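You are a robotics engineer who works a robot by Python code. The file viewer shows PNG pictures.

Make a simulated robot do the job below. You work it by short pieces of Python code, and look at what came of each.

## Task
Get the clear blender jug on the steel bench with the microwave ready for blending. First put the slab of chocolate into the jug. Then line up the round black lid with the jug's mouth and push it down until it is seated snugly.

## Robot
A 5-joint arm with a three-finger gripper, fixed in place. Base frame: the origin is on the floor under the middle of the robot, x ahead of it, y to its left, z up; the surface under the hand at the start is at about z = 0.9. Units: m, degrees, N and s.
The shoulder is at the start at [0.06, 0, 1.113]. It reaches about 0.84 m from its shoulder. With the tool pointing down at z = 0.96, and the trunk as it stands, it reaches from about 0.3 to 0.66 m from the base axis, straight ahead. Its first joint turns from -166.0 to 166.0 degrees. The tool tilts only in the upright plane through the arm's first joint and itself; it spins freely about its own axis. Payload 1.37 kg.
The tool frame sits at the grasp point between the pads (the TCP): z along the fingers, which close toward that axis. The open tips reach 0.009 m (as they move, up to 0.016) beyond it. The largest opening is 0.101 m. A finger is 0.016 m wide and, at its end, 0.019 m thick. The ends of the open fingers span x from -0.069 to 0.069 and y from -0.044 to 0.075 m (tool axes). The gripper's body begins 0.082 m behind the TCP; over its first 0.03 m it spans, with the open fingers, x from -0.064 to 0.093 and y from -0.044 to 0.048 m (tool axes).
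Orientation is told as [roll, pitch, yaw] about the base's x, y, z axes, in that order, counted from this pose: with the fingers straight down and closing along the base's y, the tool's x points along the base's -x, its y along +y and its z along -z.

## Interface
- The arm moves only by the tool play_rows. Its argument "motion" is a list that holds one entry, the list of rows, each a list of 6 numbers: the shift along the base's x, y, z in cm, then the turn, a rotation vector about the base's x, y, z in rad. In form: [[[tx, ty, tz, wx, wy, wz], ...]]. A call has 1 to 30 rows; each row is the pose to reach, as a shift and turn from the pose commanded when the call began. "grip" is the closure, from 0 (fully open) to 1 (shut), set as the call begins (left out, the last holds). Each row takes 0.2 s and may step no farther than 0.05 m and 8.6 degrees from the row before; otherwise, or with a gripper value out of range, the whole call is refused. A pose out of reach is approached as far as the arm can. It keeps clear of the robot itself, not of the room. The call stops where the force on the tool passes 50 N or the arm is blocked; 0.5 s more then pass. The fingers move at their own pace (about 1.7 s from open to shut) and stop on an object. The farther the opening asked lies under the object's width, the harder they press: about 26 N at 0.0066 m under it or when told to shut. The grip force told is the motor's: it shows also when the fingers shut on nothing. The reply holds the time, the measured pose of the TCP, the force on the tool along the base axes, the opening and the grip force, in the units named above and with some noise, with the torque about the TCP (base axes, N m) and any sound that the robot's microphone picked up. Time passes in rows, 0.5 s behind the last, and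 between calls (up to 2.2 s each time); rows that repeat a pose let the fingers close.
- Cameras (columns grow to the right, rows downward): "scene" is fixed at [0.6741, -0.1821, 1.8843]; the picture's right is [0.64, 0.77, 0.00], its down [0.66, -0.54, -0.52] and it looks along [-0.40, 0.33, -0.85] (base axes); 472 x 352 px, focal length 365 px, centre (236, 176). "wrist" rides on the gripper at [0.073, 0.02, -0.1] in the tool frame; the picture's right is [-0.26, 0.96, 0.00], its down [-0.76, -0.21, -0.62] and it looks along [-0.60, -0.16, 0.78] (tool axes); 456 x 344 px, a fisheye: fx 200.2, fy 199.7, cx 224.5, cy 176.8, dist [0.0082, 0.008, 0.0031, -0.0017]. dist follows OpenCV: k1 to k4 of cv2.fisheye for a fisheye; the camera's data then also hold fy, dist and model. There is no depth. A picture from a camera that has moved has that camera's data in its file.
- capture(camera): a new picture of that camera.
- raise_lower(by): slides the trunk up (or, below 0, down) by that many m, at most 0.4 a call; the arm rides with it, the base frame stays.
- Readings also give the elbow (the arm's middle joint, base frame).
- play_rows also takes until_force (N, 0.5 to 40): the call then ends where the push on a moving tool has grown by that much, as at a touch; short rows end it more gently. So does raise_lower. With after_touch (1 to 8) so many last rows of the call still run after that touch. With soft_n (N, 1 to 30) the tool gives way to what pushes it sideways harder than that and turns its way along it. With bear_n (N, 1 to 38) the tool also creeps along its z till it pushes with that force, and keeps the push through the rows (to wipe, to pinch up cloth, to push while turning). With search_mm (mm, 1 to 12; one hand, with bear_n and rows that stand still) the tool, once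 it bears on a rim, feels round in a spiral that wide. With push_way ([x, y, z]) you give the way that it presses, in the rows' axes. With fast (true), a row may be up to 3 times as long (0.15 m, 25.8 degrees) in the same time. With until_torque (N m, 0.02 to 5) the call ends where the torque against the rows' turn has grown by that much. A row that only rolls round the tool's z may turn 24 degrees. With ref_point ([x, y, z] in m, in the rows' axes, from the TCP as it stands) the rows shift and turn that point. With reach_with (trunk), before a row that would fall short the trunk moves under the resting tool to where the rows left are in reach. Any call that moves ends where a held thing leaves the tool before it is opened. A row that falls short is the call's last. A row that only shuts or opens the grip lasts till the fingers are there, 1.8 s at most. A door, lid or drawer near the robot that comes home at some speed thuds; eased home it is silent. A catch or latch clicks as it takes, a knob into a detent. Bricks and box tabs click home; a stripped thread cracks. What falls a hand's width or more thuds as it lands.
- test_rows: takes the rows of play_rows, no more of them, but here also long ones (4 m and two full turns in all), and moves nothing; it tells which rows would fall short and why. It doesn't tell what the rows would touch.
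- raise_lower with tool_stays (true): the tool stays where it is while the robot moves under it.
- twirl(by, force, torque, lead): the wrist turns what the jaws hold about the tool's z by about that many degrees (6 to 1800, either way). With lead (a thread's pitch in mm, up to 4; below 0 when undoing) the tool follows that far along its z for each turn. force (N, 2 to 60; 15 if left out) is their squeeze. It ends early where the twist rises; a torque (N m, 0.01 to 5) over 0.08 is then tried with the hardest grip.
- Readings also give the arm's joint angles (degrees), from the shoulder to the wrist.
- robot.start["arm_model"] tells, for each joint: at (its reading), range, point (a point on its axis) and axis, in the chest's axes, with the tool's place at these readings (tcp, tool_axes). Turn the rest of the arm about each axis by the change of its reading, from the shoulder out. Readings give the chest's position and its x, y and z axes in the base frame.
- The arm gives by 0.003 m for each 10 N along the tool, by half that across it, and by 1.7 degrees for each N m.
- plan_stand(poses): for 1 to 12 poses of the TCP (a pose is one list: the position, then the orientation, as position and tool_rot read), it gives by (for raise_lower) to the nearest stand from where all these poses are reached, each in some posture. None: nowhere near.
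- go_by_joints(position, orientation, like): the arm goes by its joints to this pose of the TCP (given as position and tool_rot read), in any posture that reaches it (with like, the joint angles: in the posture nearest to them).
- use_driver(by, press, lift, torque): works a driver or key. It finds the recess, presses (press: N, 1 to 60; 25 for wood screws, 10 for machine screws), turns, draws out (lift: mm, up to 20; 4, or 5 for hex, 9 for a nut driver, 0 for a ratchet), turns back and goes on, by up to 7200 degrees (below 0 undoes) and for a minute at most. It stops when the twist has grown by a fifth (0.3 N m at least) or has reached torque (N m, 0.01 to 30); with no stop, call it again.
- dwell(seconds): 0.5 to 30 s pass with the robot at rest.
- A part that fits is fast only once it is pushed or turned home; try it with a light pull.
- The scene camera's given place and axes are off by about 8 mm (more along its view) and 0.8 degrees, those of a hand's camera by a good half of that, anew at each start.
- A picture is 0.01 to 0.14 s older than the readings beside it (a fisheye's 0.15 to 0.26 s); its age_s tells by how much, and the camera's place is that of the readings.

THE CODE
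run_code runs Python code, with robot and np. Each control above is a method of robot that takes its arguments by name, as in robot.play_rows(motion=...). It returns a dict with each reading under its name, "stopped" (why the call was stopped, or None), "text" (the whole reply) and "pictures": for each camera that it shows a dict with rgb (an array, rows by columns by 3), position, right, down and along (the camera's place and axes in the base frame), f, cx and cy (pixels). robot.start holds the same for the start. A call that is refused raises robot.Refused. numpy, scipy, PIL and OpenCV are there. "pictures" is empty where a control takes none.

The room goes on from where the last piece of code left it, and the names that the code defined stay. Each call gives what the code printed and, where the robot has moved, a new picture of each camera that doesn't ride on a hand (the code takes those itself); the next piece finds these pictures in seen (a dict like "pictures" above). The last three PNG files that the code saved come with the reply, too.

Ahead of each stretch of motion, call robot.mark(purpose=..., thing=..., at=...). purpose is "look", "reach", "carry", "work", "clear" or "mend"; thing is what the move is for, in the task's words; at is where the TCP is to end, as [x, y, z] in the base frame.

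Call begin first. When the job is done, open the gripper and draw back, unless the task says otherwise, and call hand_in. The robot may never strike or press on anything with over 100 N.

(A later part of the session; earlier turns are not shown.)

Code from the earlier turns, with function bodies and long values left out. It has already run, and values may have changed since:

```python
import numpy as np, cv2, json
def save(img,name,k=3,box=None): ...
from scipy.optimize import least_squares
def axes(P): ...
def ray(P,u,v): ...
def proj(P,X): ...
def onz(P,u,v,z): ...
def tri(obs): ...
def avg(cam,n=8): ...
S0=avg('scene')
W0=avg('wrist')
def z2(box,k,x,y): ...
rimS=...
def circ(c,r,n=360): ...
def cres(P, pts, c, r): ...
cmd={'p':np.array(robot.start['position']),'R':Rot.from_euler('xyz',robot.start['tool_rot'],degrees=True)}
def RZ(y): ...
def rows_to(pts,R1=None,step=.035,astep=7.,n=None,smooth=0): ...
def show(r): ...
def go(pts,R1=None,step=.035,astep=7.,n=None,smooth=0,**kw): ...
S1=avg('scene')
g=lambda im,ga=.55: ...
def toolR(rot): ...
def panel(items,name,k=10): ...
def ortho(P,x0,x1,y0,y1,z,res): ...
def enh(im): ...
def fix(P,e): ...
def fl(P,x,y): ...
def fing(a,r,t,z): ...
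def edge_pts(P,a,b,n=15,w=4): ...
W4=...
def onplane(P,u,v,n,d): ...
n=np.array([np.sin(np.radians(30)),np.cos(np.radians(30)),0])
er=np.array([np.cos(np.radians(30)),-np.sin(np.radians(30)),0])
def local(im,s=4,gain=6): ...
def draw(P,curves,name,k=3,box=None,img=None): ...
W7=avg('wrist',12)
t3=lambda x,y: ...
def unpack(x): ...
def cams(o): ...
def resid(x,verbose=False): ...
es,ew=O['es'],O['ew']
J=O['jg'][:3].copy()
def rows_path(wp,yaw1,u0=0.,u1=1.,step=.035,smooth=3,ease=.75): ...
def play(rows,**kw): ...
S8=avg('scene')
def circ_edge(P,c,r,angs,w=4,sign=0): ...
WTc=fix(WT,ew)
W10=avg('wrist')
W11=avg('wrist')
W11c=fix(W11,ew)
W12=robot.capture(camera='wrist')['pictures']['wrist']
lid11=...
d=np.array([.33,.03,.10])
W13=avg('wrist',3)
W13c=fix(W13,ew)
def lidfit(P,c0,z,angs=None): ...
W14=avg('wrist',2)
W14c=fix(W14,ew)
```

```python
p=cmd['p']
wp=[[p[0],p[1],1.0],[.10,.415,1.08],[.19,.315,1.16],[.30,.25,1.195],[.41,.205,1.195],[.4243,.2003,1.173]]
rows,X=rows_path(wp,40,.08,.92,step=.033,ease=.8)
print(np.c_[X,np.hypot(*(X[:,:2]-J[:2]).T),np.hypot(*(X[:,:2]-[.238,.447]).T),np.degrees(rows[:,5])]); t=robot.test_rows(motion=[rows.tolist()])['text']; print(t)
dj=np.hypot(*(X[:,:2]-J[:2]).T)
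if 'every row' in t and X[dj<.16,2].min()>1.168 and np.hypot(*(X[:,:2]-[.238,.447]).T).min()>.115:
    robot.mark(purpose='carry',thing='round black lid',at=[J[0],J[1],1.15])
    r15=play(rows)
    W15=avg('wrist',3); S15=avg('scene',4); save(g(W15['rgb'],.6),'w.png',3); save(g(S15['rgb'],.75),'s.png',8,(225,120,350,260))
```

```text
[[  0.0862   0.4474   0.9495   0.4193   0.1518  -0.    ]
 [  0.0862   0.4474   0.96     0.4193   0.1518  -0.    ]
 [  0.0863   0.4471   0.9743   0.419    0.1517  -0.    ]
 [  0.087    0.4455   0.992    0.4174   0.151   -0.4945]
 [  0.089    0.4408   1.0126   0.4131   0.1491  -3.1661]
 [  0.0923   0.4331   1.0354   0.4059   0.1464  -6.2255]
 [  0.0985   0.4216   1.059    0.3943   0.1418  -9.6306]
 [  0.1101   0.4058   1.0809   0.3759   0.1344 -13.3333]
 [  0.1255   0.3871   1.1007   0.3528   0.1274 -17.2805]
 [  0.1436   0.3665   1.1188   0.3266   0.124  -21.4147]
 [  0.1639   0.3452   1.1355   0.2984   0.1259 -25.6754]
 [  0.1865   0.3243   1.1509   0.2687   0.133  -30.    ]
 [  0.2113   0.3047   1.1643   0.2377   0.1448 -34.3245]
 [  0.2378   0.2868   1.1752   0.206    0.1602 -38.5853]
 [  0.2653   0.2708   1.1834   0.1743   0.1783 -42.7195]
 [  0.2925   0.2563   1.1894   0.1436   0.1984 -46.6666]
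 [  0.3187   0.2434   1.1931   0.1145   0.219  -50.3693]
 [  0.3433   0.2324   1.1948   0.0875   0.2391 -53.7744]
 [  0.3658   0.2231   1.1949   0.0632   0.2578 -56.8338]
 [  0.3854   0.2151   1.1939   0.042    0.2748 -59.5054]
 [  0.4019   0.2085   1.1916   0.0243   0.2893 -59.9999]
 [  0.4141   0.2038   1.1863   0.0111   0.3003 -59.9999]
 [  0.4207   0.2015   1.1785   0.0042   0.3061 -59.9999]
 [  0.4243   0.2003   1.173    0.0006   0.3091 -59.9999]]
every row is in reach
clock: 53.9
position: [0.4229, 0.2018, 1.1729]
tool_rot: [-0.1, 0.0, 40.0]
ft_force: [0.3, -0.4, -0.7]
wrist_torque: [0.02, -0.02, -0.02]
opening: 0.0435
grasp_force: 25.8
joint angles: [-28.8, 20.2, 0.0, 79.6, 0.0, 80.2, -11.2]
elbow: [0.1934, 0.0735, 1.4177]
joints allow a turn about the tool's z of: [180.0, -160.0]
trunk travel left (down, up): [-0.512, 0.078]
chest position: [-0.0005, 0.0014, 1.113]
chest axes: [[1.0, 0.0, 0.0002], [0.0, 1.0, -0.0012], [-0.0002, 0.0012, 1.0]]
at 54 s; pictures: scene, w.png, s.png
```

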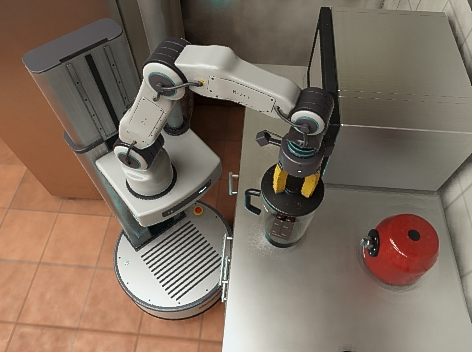

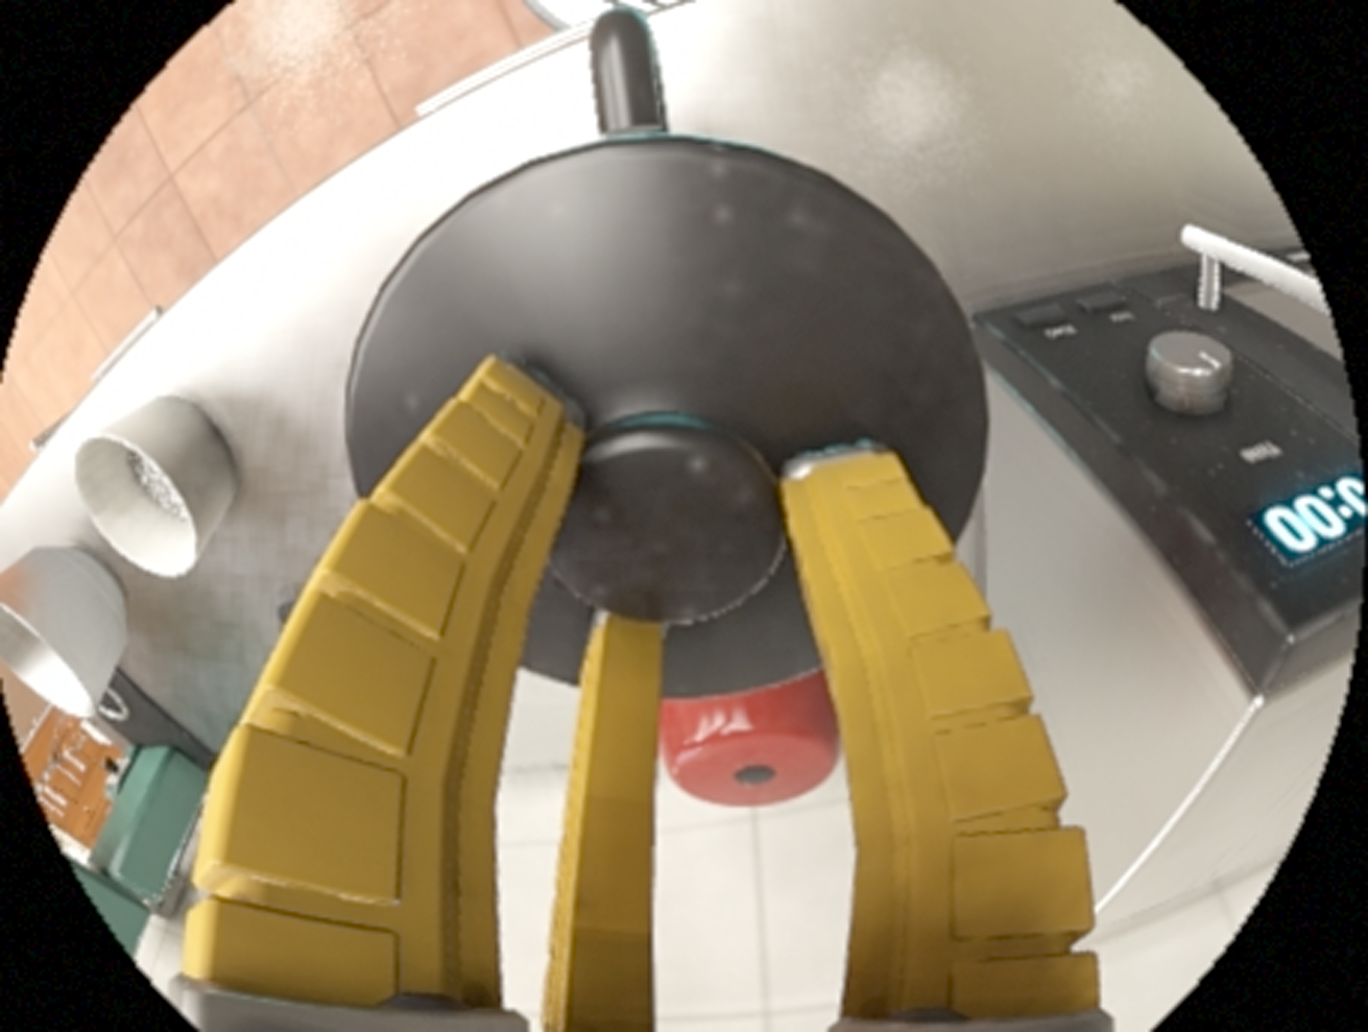

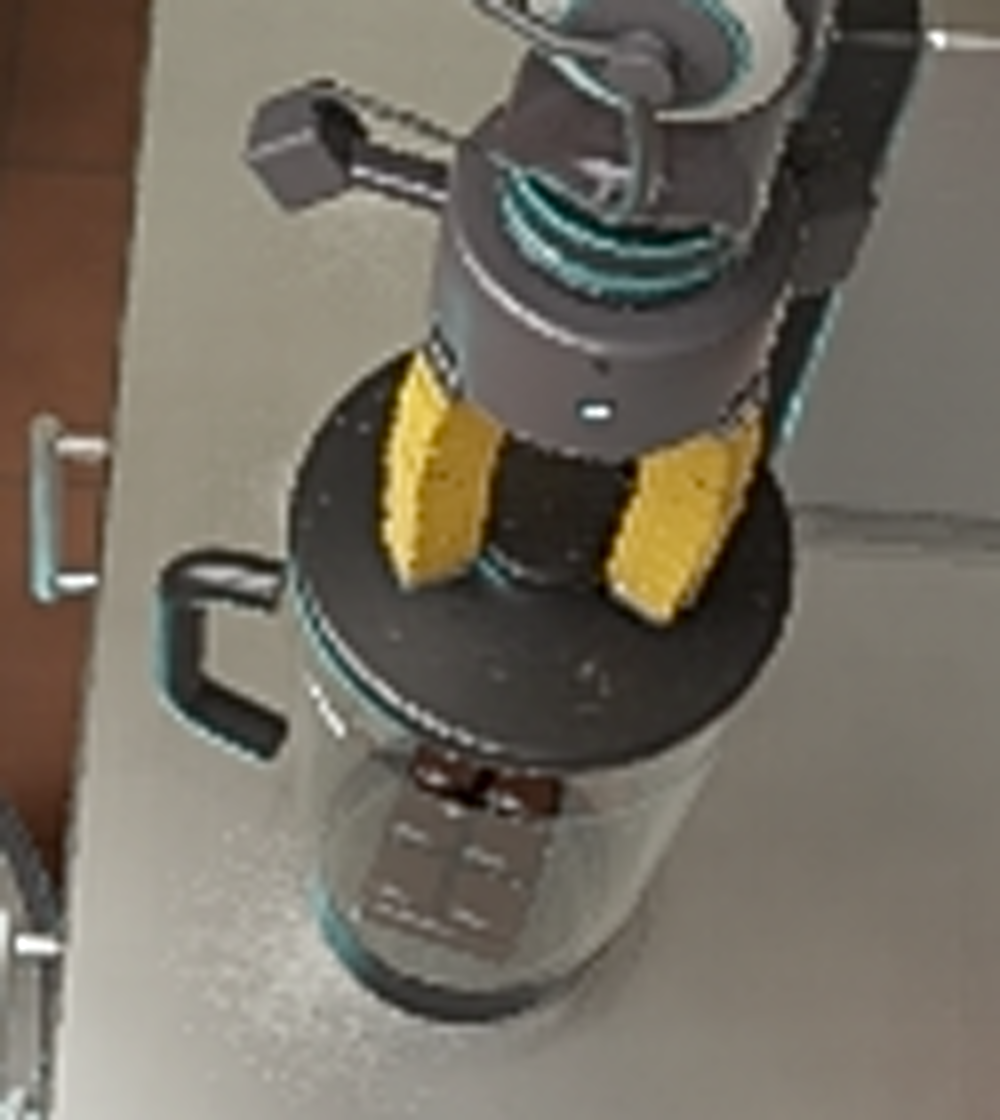

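```python
def toolcam(Wp):
    Q=dict(WTc); Q['rgb']=Wp['rgb']; return Q
def fit_tilt(Q,R=.074,free=True):
    e=circ_edge(Q,np.r_[.001,.001,.019],R,np.r_[np.arange(-55,105,5),np.arange(178,204,4),np.arange(222,240,4)],w=6,sign=1)
    def rs(p):
        N=np.array([p[3],p[4],1.]) if free else np.array([0,0,1.]); N/=np.linalg.norm(N); out=[]
        for u,v in e:
            X=onplane(Q,u,v,N,N@p[:3]); q=np.linalg.norm(X-p[:3]); Y=p[:3]+(X-p[:3])*R/q
            out.append(np.sign(q-R)*np.linalg.norm(proj(Q,Y)[0]-[u,v]))
        return np.r_[out,p[3:]*.01]
    ff=least_squares(rs,[0,0,.019,0,0],x_scale=.01,loss='soft_l1',f_scale=.3); return ff.x[:3],np.degrees(ff.x[3:]),np.median(np.abs(ff.fun)).round(2),e
for nm,Wp in (('bench open',W13),('bench held',W14),('air',W15)):
    print(nm,fit_tilt(toolcam(Wp))[:3],fit_tilt(toolcam(Wp),free=False)[0])
def shift(a,b,box):
    A=a[box[1]:box[3],box[0]:box[2]].astype(np.float32).mean(2);B=b[box[1]:box[3],box[0]:box[2]].astype(np.float32).mean(2)
    M=np.eye(2,3,dtype=np.float32); cv2.findTransformECC(A,B,M,cv2.MOTION_TRANSLATION,(3,100,1e-6),None,1); return M[:,2]
print('jug shift px',shift(S0['rgb'],S8['rgb'],(243,186,264,218)),shift(S0['rgb'],S15['rgb'],(243,196,260,218)),shift(S0['rgb'],S15['rgb'],(260,241,305,252)))
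S15c=fix(S15,es)
lidS=circ_edge(S15c,np.r_[.423,.2018,1.154],.074,np.r_[np.arange(175,400,8)],w=3,sign=1)
for z in (1.15,1.153,1.156):
    ff=least_squares(lambda p:cres(S15c,lidS,np.r_[p[:2],z],p[2]),[.42,.2,.074],x_scale=.01,loss='soft_l1',f_scale=.3); print(z,ff.x)
ff=least_squares(lambda p:cres(S15c,rimS,np.r_[p[:2],J[2]],p[2]),[.42,.2,.074],x_scale=.01); print('rim in scene',ff.x)
print(W15['position'],W7['position'])
```

```text
bench open (array([-0.0002, -0.0017,  0.0179]), array([-0.0456,  0.0748]), np.float64(0.15)) [-0.0002 -0.0017  0.0179]
bench held (array([0.0001, 0.    , 0.0193]), array([-0.1092, -0.0126]), np.float64(0.09)) [0.0001 0.     0.0192]
air (array([0.    , 0.    , 0.0194]), array([ 0.0284, -0.1582]), np.float64(0.11)) [ 0.     -0.      0.0194]
jug shift px [ 0.0445 -0.1279] [ 0.0544 -0.1592] [ 0.114  -0.1132]
1.15 [0.4216 0.2024 0.0741]
1.153 [0.4227 0.2008 0.0738]
1.156 [0.4237 0.1993 0.0735]
rim in scene [0.4244 0.1994 0.0689]
[0.355  0.1703 1.2716] [0.3596 0.1678 1.1386]
at 54 s; pictures: none, as the robot has not moved
```

```python
robot.mark(purpose='carry',thing='round black lid',at=[.4245,.1997,1.14])
p=cmd['p']; zs=np.r_[1.169,1.1645,1.160,1.1565,np.arange(1.1535,1.130,-.0025)]
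dxy=(np.array([.4246,.1995])-p[:2])*100
rows=np.array([[*(dxy*min(1,(i+1)/2)),(z-p[2])*100,0,0,0] for i,z in enumerate(zs)])
r16=play(rows,until_force=4)
W16=avg('wrist',1); S16=avg('scene',1); save(g(W16['rgb'],.6),'w.png',3); save(g(S16['rgb'],.75),'s.png',8,(225,120,350,260))
print(fit_tilt(toolcam(W16))[:3])
```

```text
clock: 57.2
position: [0.4241, 0.199, 1.1357]
tool_rot: [-0.1, -0.1, 40.0]
ft_force: [-0.1, 0.3, 1.5]
wrist_torque: [0.03, -0.03, -0.02]
opening: 0.0442
grasp_force: 25.9
joint angles: [-28.4, 20.9, 0.0, 86.4, 0.0, 72.6, -11.6]
elbow: [0.1935, 0.0741, 1.4183]
joints allow a turn about the tool's z of: [180.0, -160.0]
trunk travel left (down, up): [-0.512, 0.078]
chest position: [-0.0006, 0.0013, 1.113]
chest axes: [[1.0, 0.0, 0.0002], [0.0, 1.0, -0.0012], [-0.0002, 0.0012, 1.0]]
stopped in row 14: the force on the tool changed by as much as was asked; the commanded pose now lies on the row's line, as far along as the tool got
(array([-0.    ,  0.0001,  0.0192]), array([ 0.1396, -0.2436]), np.float64(0.12))
at 57 s; pictures: scene, w.png, s.png
```

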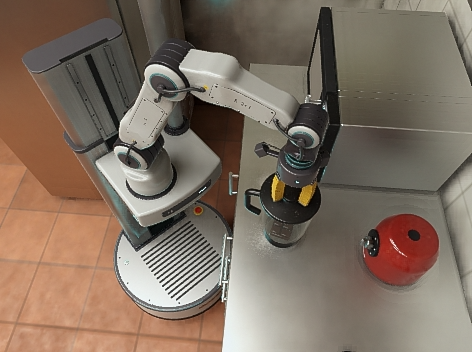

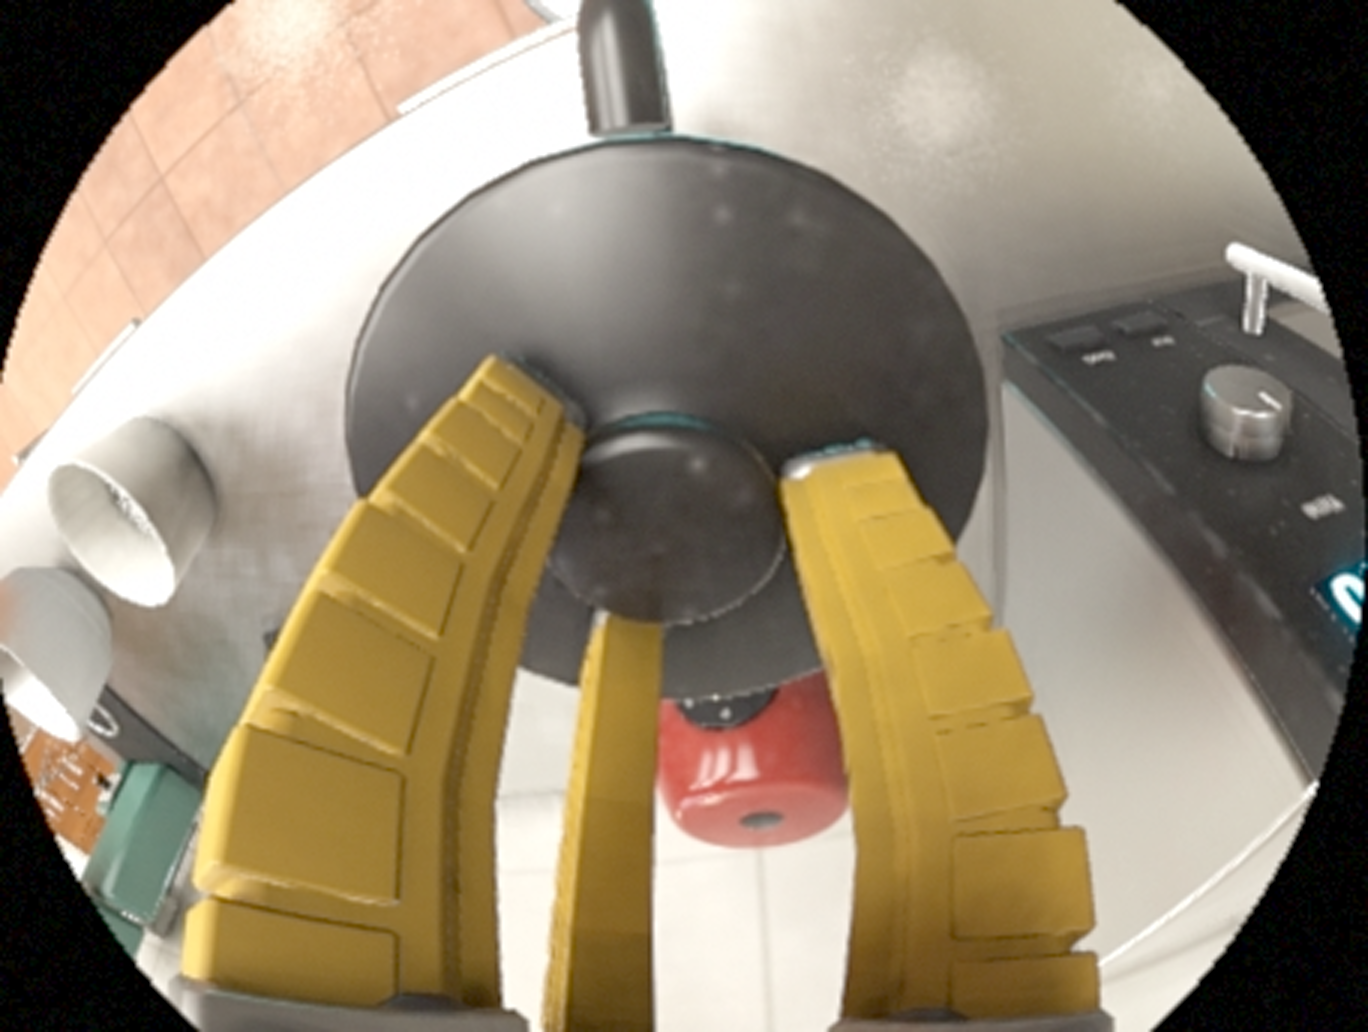

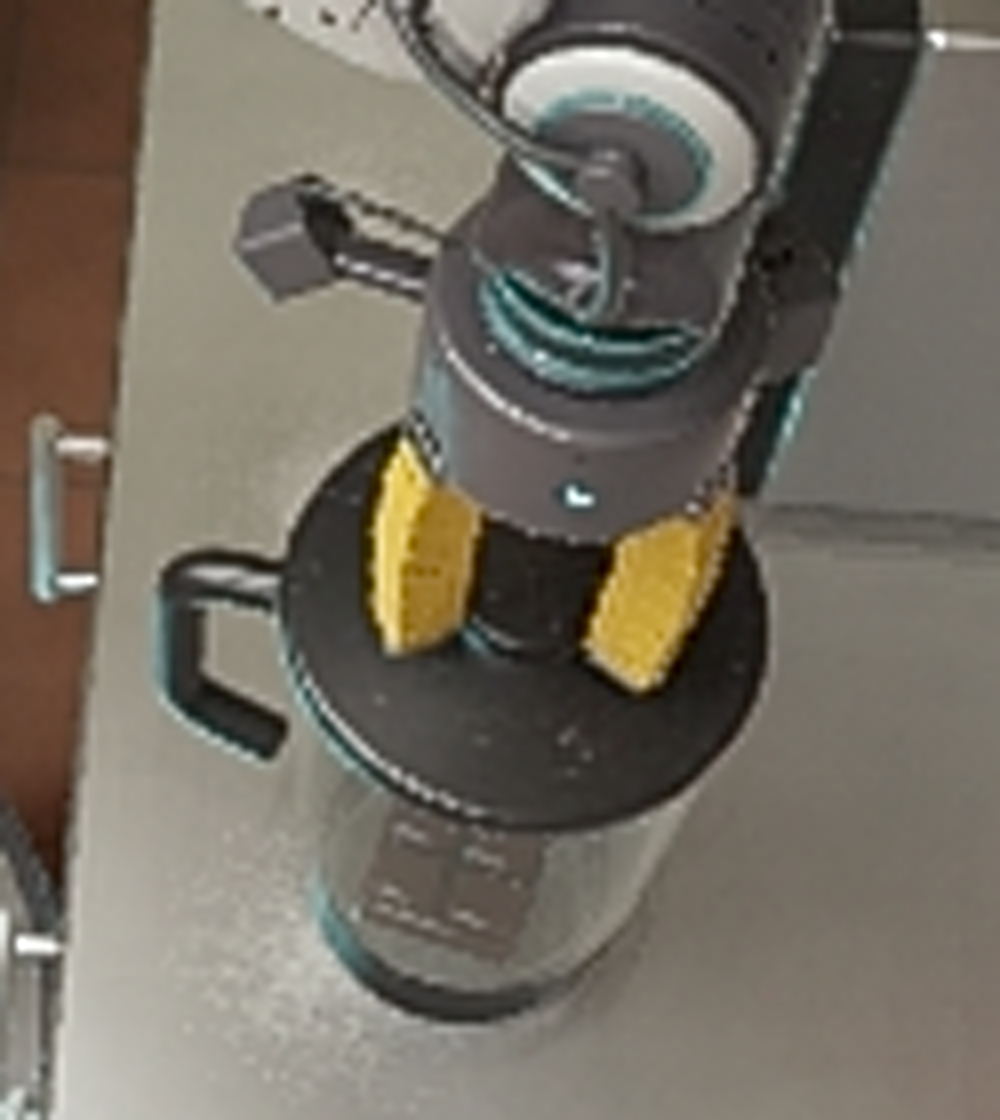

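```python
robot.mark(purpose='work',thing='round black lid',at=[.4243,.1993,1.13])
r17=robot.play_rows(motion=[[[0,0,0,0,0,0]]*10],bear_n=30); print(r17['text'])
W17=avg('wrist',1); S17=avg('scene',1); save(g(W17['rgb'],.6),'w.png',3); save(g(S17['rgb'],.75),'s.png',8,(225,120,350,260))
ft=fit_tilt(toolcam(W17)); print(ft[:3],'lid edge z',r17['position'][2]-ft[0][2])
```

```text
clock: 59.4
position: [0.4245, 0.1987, 1.1329]
tool_rot: [-0.3, -0.9, 39.6]
ft_force: [1.5, 1.1, 31.7]
mean force: [-0.1, -0.49, 23.59]
wrist_torque: [-0.04, 0.09, -0.15]
opening: 0.0493
grasp_force: 25.4
joint angles: [-28.4, 20.8, 0.0, 87.5, 0.0, 70.9, -11.2]
elbow: [0.1949, 0.0733, 1.4162]
joints allow a turn about the tool's z of: [180.0, -160.0]
trunk travel left (down, up): [-0.512, 0.078]
chest position: [-0.0017, -0.0005, 1.1138]
chest axes: [[1.0, 0.0, 0.0018], [0.0, 1.0, -0.0004], [-0.0018, 0.0004, 1.0]]
(array([0.0002, 0.0001, 0.0163]), array([ 1.0833, -0.1326]), np.float64(0.18)) lid edge z 1.116573917325815
at 59 s; pictures: scene, w.png, s.png
```

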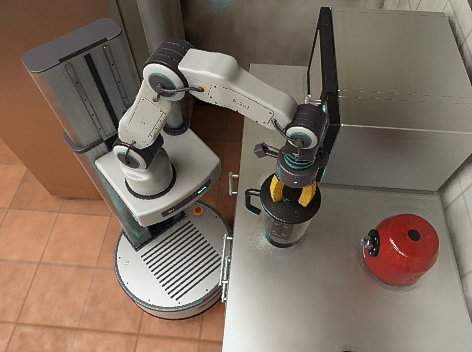

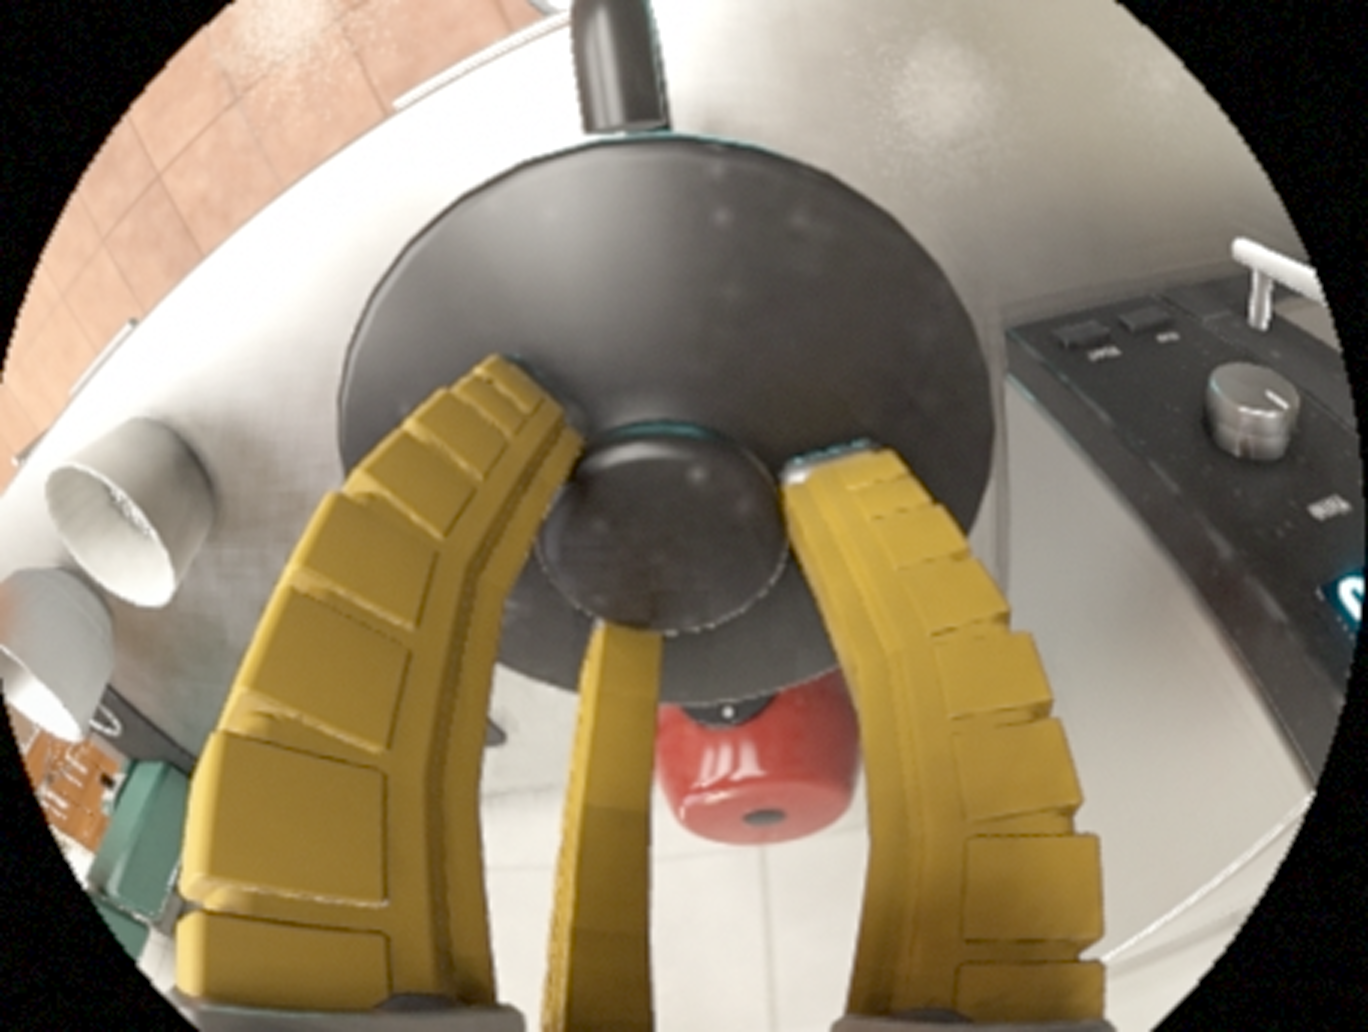

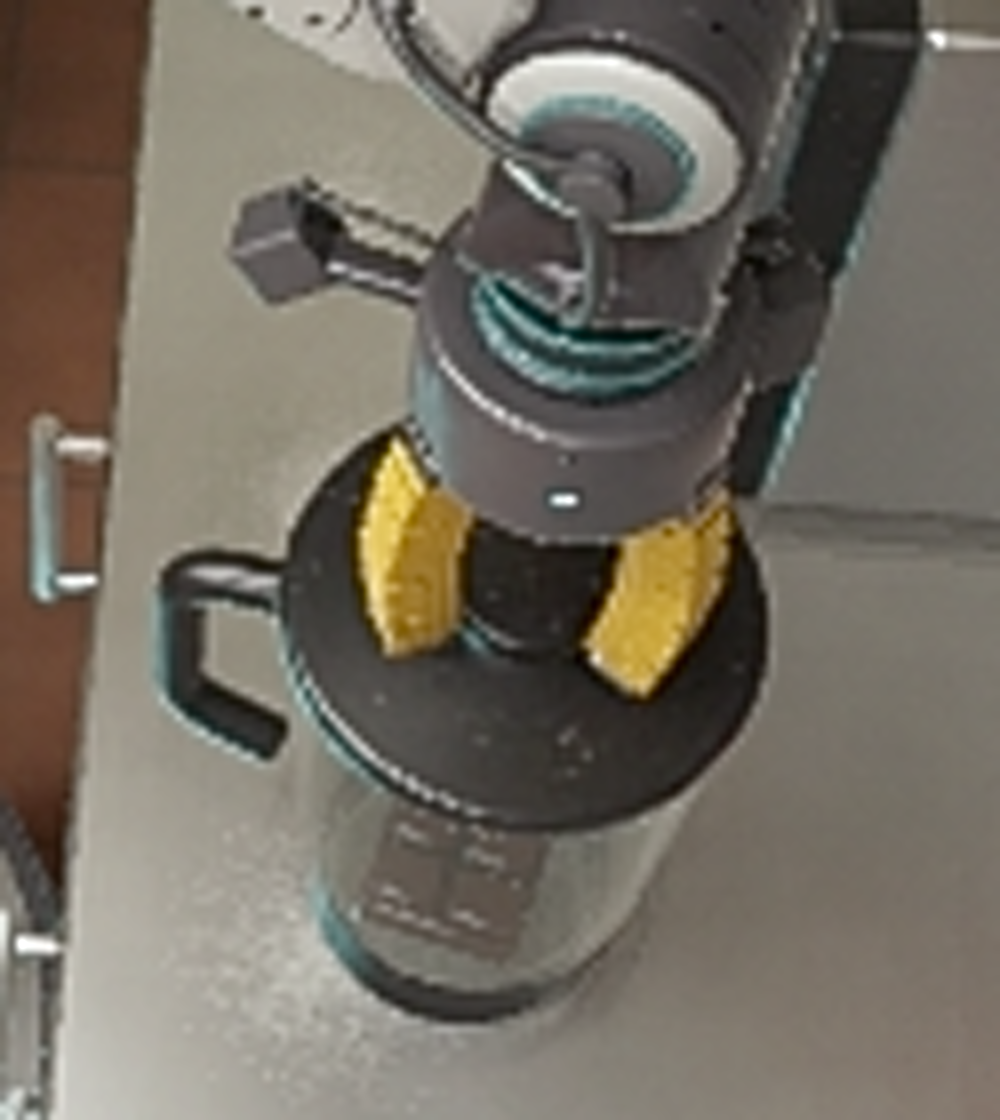

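```python
print('lid shift px S16->S17',shift(S16['rgb'],S17['rgb'],(262,208,315,229)))
S18=avg('scene',4)
def gg(P,ga=.5): Q=dict(P); Q['rgb']=g(P['rgb'],ga); return Q
panel([(gg(S15),(255,180,75,50)),(gg(S18),(253,188,75,50))],'a.png',11)
panel([(gg(S1),(238,97,54,44)),(gg(S8),(238,97,54,44))],'b.png',15)
panel([(gg(W4,.6),(375,5,60,55)),(gg(W0,.6),(270,0,90,30))],'c.png',10)
```

```text
lid shift px S16->S17 [0.0184 0.0043]
at 59 s; pictures: a.png, b.png, c.png
```

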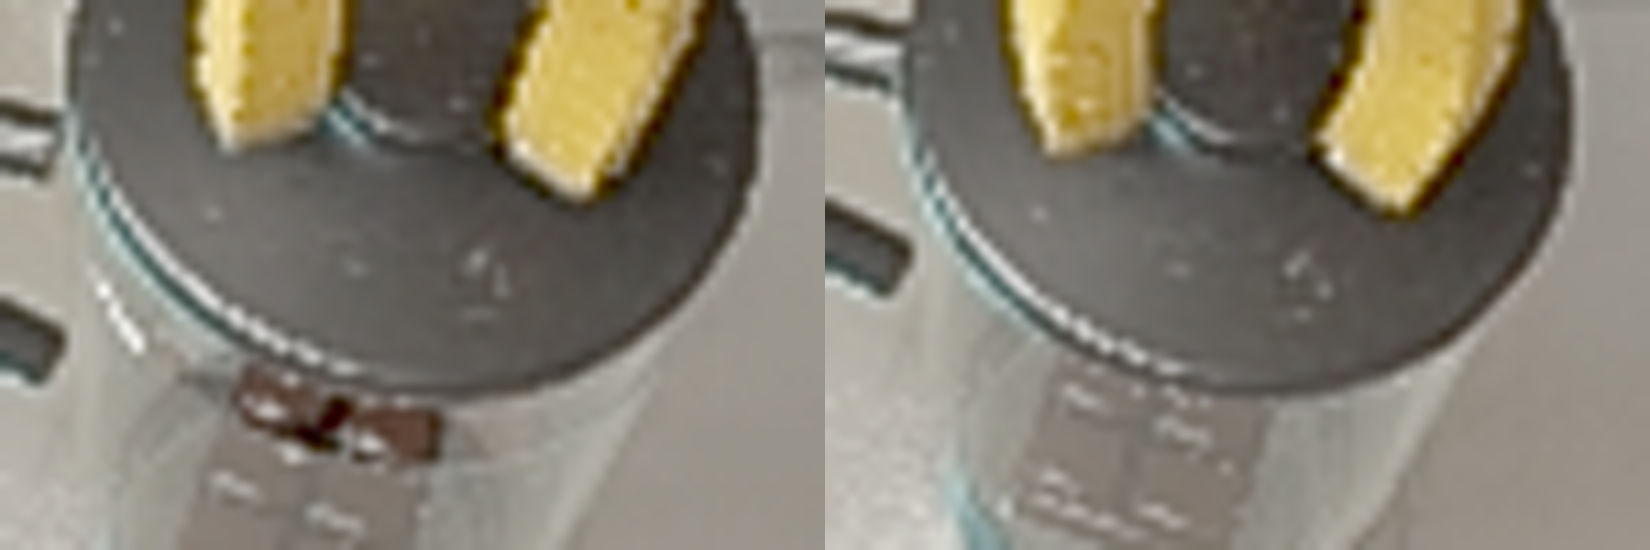

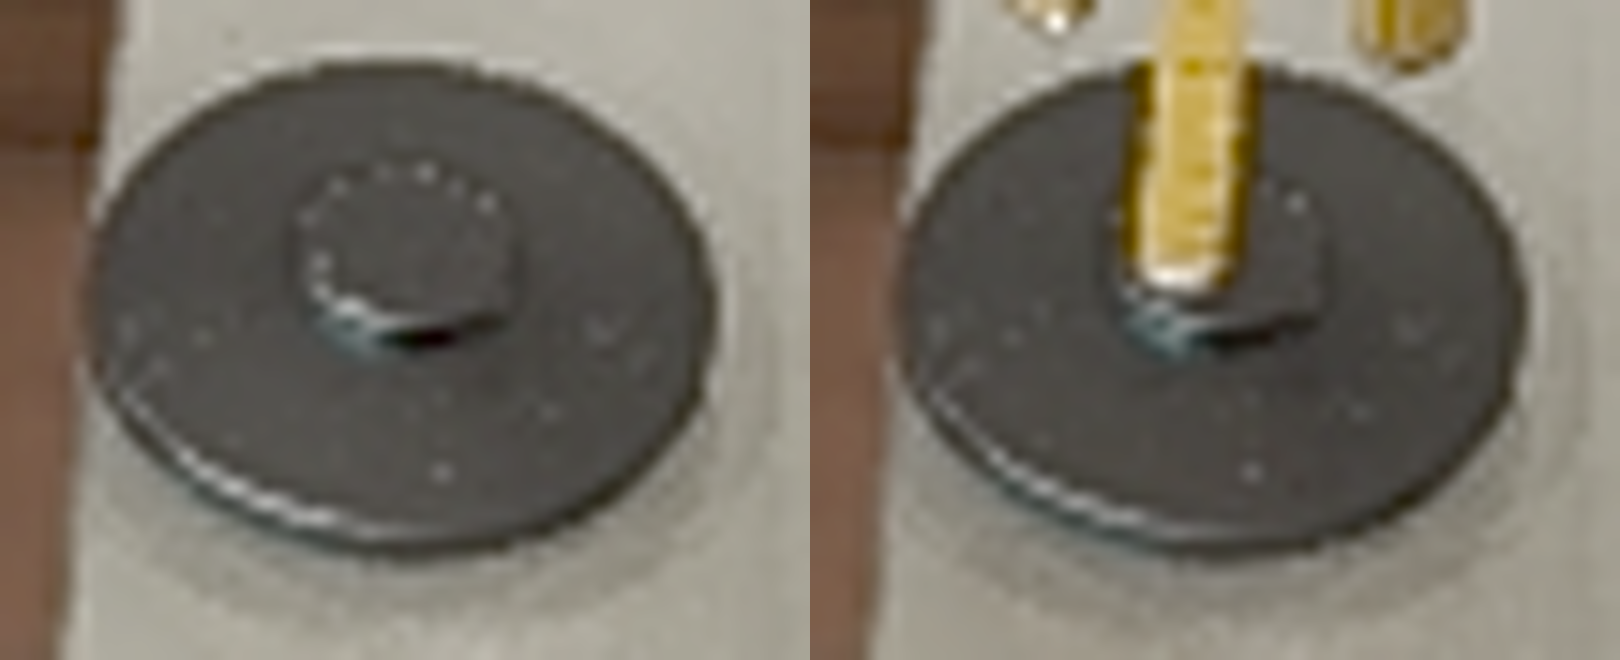

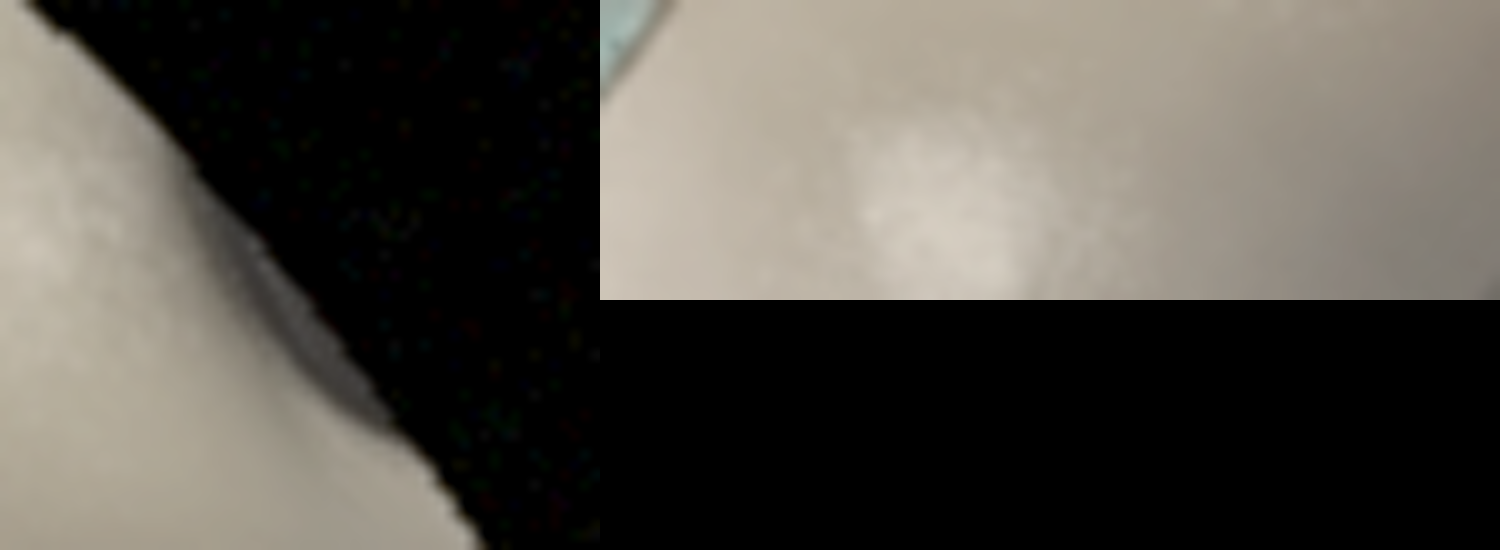

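```python
robot.mark(purpose='work',thing='round black lid',at=[.4243,.199,1.137])
r19=robot.play_rows(motion=[[[0,0,z,0,0,0] for z in (.35,.75,1.1,1.3,1.43,1.43,1.43,1.43)]]); print(r19['text'])
W19=avg('wrist',1); S19=avg('scene',2)
ft=fit_tilt(toolcam(W19)); print(ft[:3],'lid edge z',r19['position'][2]-ft[0][2])
print('lid shift px',shift(S18['rgb'],S19['rgb'],(262,208,315,229)),'jug base',shift(S18['rgb'],S19['rgb'],(260,236,305,252)),'handle',shift(S18['rgb'],S19['rgb'],(243,196,259,218)))
```

```text
clock: 61.1
position: [0.4256, 0.1983, 1.1333]
tool_rot: [-0.2, -0.4, 40.0]
ft_force: [-0.4, 0.4, 1.7]
mean force: [-0.35, -0.26, 0.74]
wrist_torque: [-0.02, -0.06, -0.01]
opening: 0.045
grasp_force: 22.6
joint angles: [-28.4, 20.6, 0.0, 87.2, 0.0, 71.7, -11.7]
elbow: [0.1937, 0.0722, 1.4185]
joints allow a turn about the tool's z of: [180.0, -160.0]
trunk travel left (down, up): [-0.512, 0.078]
chest position: [-0.0006, 0.0013, 1.1131]
chest axes: [[1.0, 0.0, 0.0003], [0.0, 1.0, -0.0012], [-0.0003, 0.0012, 1.0]]
(array([0.0001, 0.    , 0.0174]), array([0.5507, 0.0934]), np.float64(0.14)) lid edge z 1.1159485272992178
lid shift px [-0.0413  0.0083] jug base [0.009  0.0005] handle [-0.0215  0.014 ]
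at 61 s; pictures: scene
```

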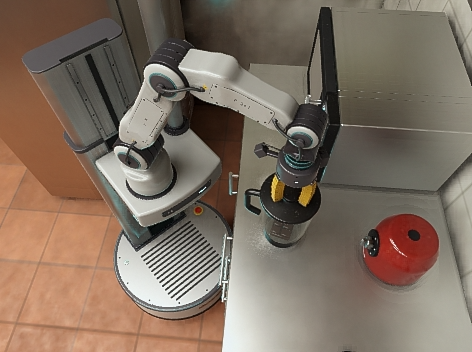

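```python
robot.mark(purpose='work',thing='round black lid',at=[.4255,.1985,1.135])
r20=robot.play_rows(motion=[[[0,0,z,0,0,0] for z in (.16,.16,.16,.16)]]); print(r20['text'])
W20=avg('wrist',1); S20=avg('scene',2)
ft=fit_tilt(toolcam(W20)); print(ft[:3],'lid edge z',r20['position'][2]-ft[0][2])
print('lid shift px',shift(S19['rgb'],S20['rgb'],(262,208,315,229)),'jug base',shift(S19['rgb'],S20['rgb'],(260,236,305,252)),'handle',shift(S19['rgb'],S20['rgb'],(243,196,259,218)))
print('wrist: mw shift',shift(W19['rgb'],W20['rgb'],(345,95,440,165)),'handle',shift(W19['rgb'],W20['rgb'],(185,2,230,40)))
```

```text
clock: 62.0
position: [0.4243, 0.1978, 1.1353]
tool_rot: [-0.1, -0.3, 40.2]
ft_force: [-0.1, 0.0, -0.5]
mean force: [-0.28, 0.04, -1.02]
wrist_torque: [0.03, 0.03, -0.01]
opening: 0.045
grasp_force: 22.4
joint angles: [-28.4, 20.6, 0.0, 86.9, 0.0, 72.1, -11.8]
elbow: [0.1941, 0.0727, 1.4175]
joints allow a turn about the tool's z of: [180.0, -160.0]
trunk travel left (down, up): [-0.512, 0.078]
chest position: [-0.0005, 0.0014, 1.1131]
chest axes: [[1.0, 0.0, 0.0002], [0.0, 1.0, -0.0012], [-0.0002, 0.0012, 1.0]]
(array([0.0001, 0.0001, 0.0175]), array([0.5252, 0.0929]), np.float64(0.17)) lid edge z 1.117764916114366
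lid shift px [ 0.0174 -0.2001] jug base [-0.0172  0.0019] handle [-0.0024  0.0153]
wrist: mw shift [-0.7467 -0.1946] handle [0.7723 0.656 ]
at 62 s; pictures: scene
```

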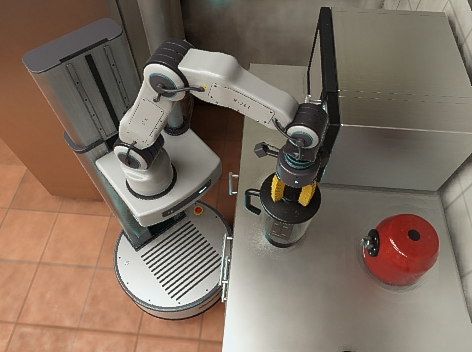

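```python
W21=avg('wrist',8); S21=avg('scene',12)
from scipy.ndimage import map_coordinates as mc
def half_edge(P,c,r,angs,w=3.,lin=True):
    # sub-pixel edge by area between dark inside and bright outside
    gr=(P['rgb'].astype(np.float32)/255).mean(2); out=[]; s=np.arange(-w,w+.01,.1)
    for a in np.radians(angs):
        d=np.array([np.cos(a),np.sin(a),0]); t=np.array([-d[1],d[0],0])
        q0,q1,q2=proj(P,[c+r*d,c+r*d+t*.001,c+r*d*1.02]); tt=(q1-q0)/np.linalg.norm(q1-q0); nn=np.array([-tt[1],tt[0]]); nn*=np.sign(nn@(q2-q0))
        q=q0+np.outer(s,nn); v=np.mean([mc(gr,[q[:,1]+k*tt[1],q[:,0]+k*tt[0]],order=3) for k in (-1,-.5,0,.5,1)],0)
        out.append(q[np.argmax(np.gradient(v))])
    return np.array(out)
def lid_res(P,e,cx,cy,zt,t,R,b):
    # distance of edge points to the outline of a round-edged disc
    prof=[(R-b+b*np.cos(a),zt-b+b*np.sin(a)) for a in np.linspace(0,np.pi/2,6)]+[(R-b+b*np.cos(a),zt-t+b-b*np.sin(a)) for a in np.linspace(0,np.pi/2,6)]
    rr=np.array([cres(P,e,np.array([cx,cy,z]),r) for r,z in prof]); return rr.min(0)
S1c=fix(S1,es)
e1=half_edge(S1c,np.array([.080,.443,.927]),.0735,np.r_[np.arange(-105,190,8)])
for b in (0.0001,.002,.003):
    ff=least_squares(lambda p:lid_res(S1c,e1,p[0],p[1],.927,p[2],p[3],b),[.08,.443,.007,.0735],x_scale=.01,loss='soft_l1',f_scale=.2); print('bench b',b,ff.x,np.median(abs(ff.fun)).round(3))
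for nm,Sx,z in (('S15',S15,1.1535),('S18',S18,1.1163),('S21',S21,1.1178)):
    P=fix(Sx,es); e=half_edge(P,np.array([.424,.199,z-.002]),.074,np.r_[np.arange(178,212,5),np.arange(262,420,6)])
    ff=least_squares(lambda p:lid_res(P,e,p[0],p[1],z,.005,p[2],.0001),[.424,.199,.074],x_scale=.01,loss='soft_l1',f_scale=.2); print(nm,ff.x,np.median(abs(ff.fun)).round(3),'along right',ff.x[:2]@P['right'][:2])
print('jug along right',J[:2]@P['right'][:2],np.array([.4244,.1994])@P['right'][:2])
for nm,Wp in (('W16',W16),('W17',W17),('W19',W19),('W20',W20),('W21',W21)):
    ft=fit_tilt(toolcam(Wp)); Q=fix(Wp,ew); A=axes(Q).T@axes(WTc); print(nm,Q['position']+A@(ft[0]-WTc['position']))
panel([(gg(W4,.6),(185,0,55,55)),(gg(W17,.6),(180,0,55,55)),(gg(W21,.6),(180,0,55,55))],'a.png',9)
```

```text
bench b 0.0001 [0.0783 0.4454 0.0084 0.0731] 0.12
bench b 0.002 [0.0776 0.4461 0.0107 0.0733] 0.116
bench b 0.003 [0.0773 0.4465 0.0119 0.0734] 0.121
S15 [0.4223 0.2011 0.0735] 0.128 along right 0.4251040648714235
S18 [0.423  0.2009 0.0733] 0.499 along right 0.425464456761727
S21 [0.4232 0.1991 0.0736] 0.144 along right 0.4241564779605679
jug along right 0.42549253456380715 0.4251560914567937
W16 [0.4249 0.2003 1.1178]
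W17 [0.4244 0.1982 1.1162]
W19 [0.4251 0.1998 1.1177]
W20 [0.4241 0.1994 1.1183]
W21 [0.4241 0.1994 1.1183]
at 62 s; pictures: a.png
```

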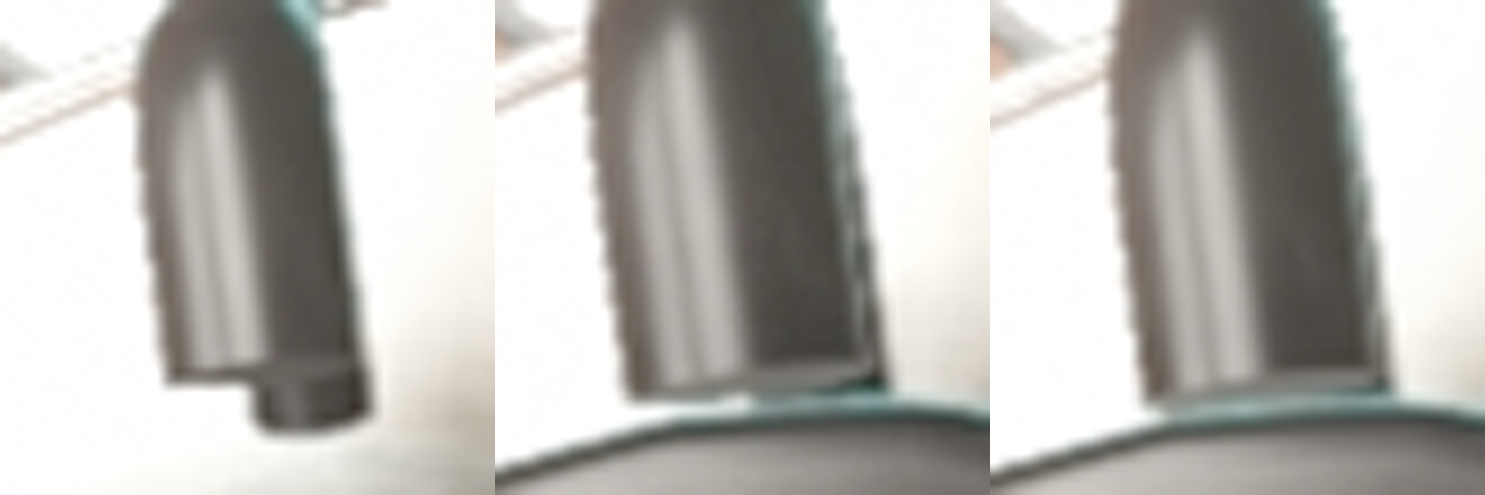

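```python
robot.mark(purpose='work',thing='round black lid',at=[.4246,.1997,1.131])
rows=[[.05,.07,z,0,0,0] for z in (0,-.25,-.6,-1.0,-1.35,-1.6,-1.8,-1.8,-1.8,-1.8)]
r22=robot.play_rows(motion=[rows]); print(r22['text'])
W22=avg('wrist',1); S22=avg('scene',3)
ft=fit_tilt(toolcam(W22)); print(ft[:3],'lid edge z',r22['position'][2]-ft[0][2])
print('lid shift px vs first press',shift(S18['rgb'],S22['rgb'],(262,208,315,229)),'jug base',shift(S18['rgb'],S22['rgb'],(260,236,305,252)),'handle',shift(S18['rgb'],S22['rgb'],(243,196,259,218)))
save(g(W22['rgb'],.6),'w.png',3); save(g(S22['rgb'],.75),'s.png',8,(225,120,350,260))
```

```text
clock: 64.1
position: [0.4262, 0.199, 1.1335]
tool_rot: [-0.3, -1.0, 40.1]
ft_force: [0.7, 0.2, 32.1]
mean force: [1.87, 0.12, 32.12]
wrist_torque: [-0.16, 0.15, -0.03]
opening: 0.0487
grasp_force: 26.4
joint angles: [-28.4, 20.9, 0.0, 87.3, 0.0, 70.8, -11.6]
elbow: [0.1941, 0.0715, 1.4159]
joints allow a turn about the tool's z of: [180.0, -160.0]
trunk travel left (down, up): [-0.512, 0.078]
chest position: [-0.0018, 0.0005, 1.1132]
chest axes: [[1.0, 0.0001, 0.0018], [-0.0001, 1.0, -0.0005], [-0.0018, 0.0005, 1.0]]
(array([0.0002, 0.0001, 0.0162]), array([ 1.1211, -0.0447]), np.float64(0.19)) lid edge z 1.117313867086153
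lid shift px vs first press [0.4332 0.036 ] jug base [0.001  0.0025] handle [-0.0195  0.0655]
at 64 s; pictures: scene, w.png, s.png
```

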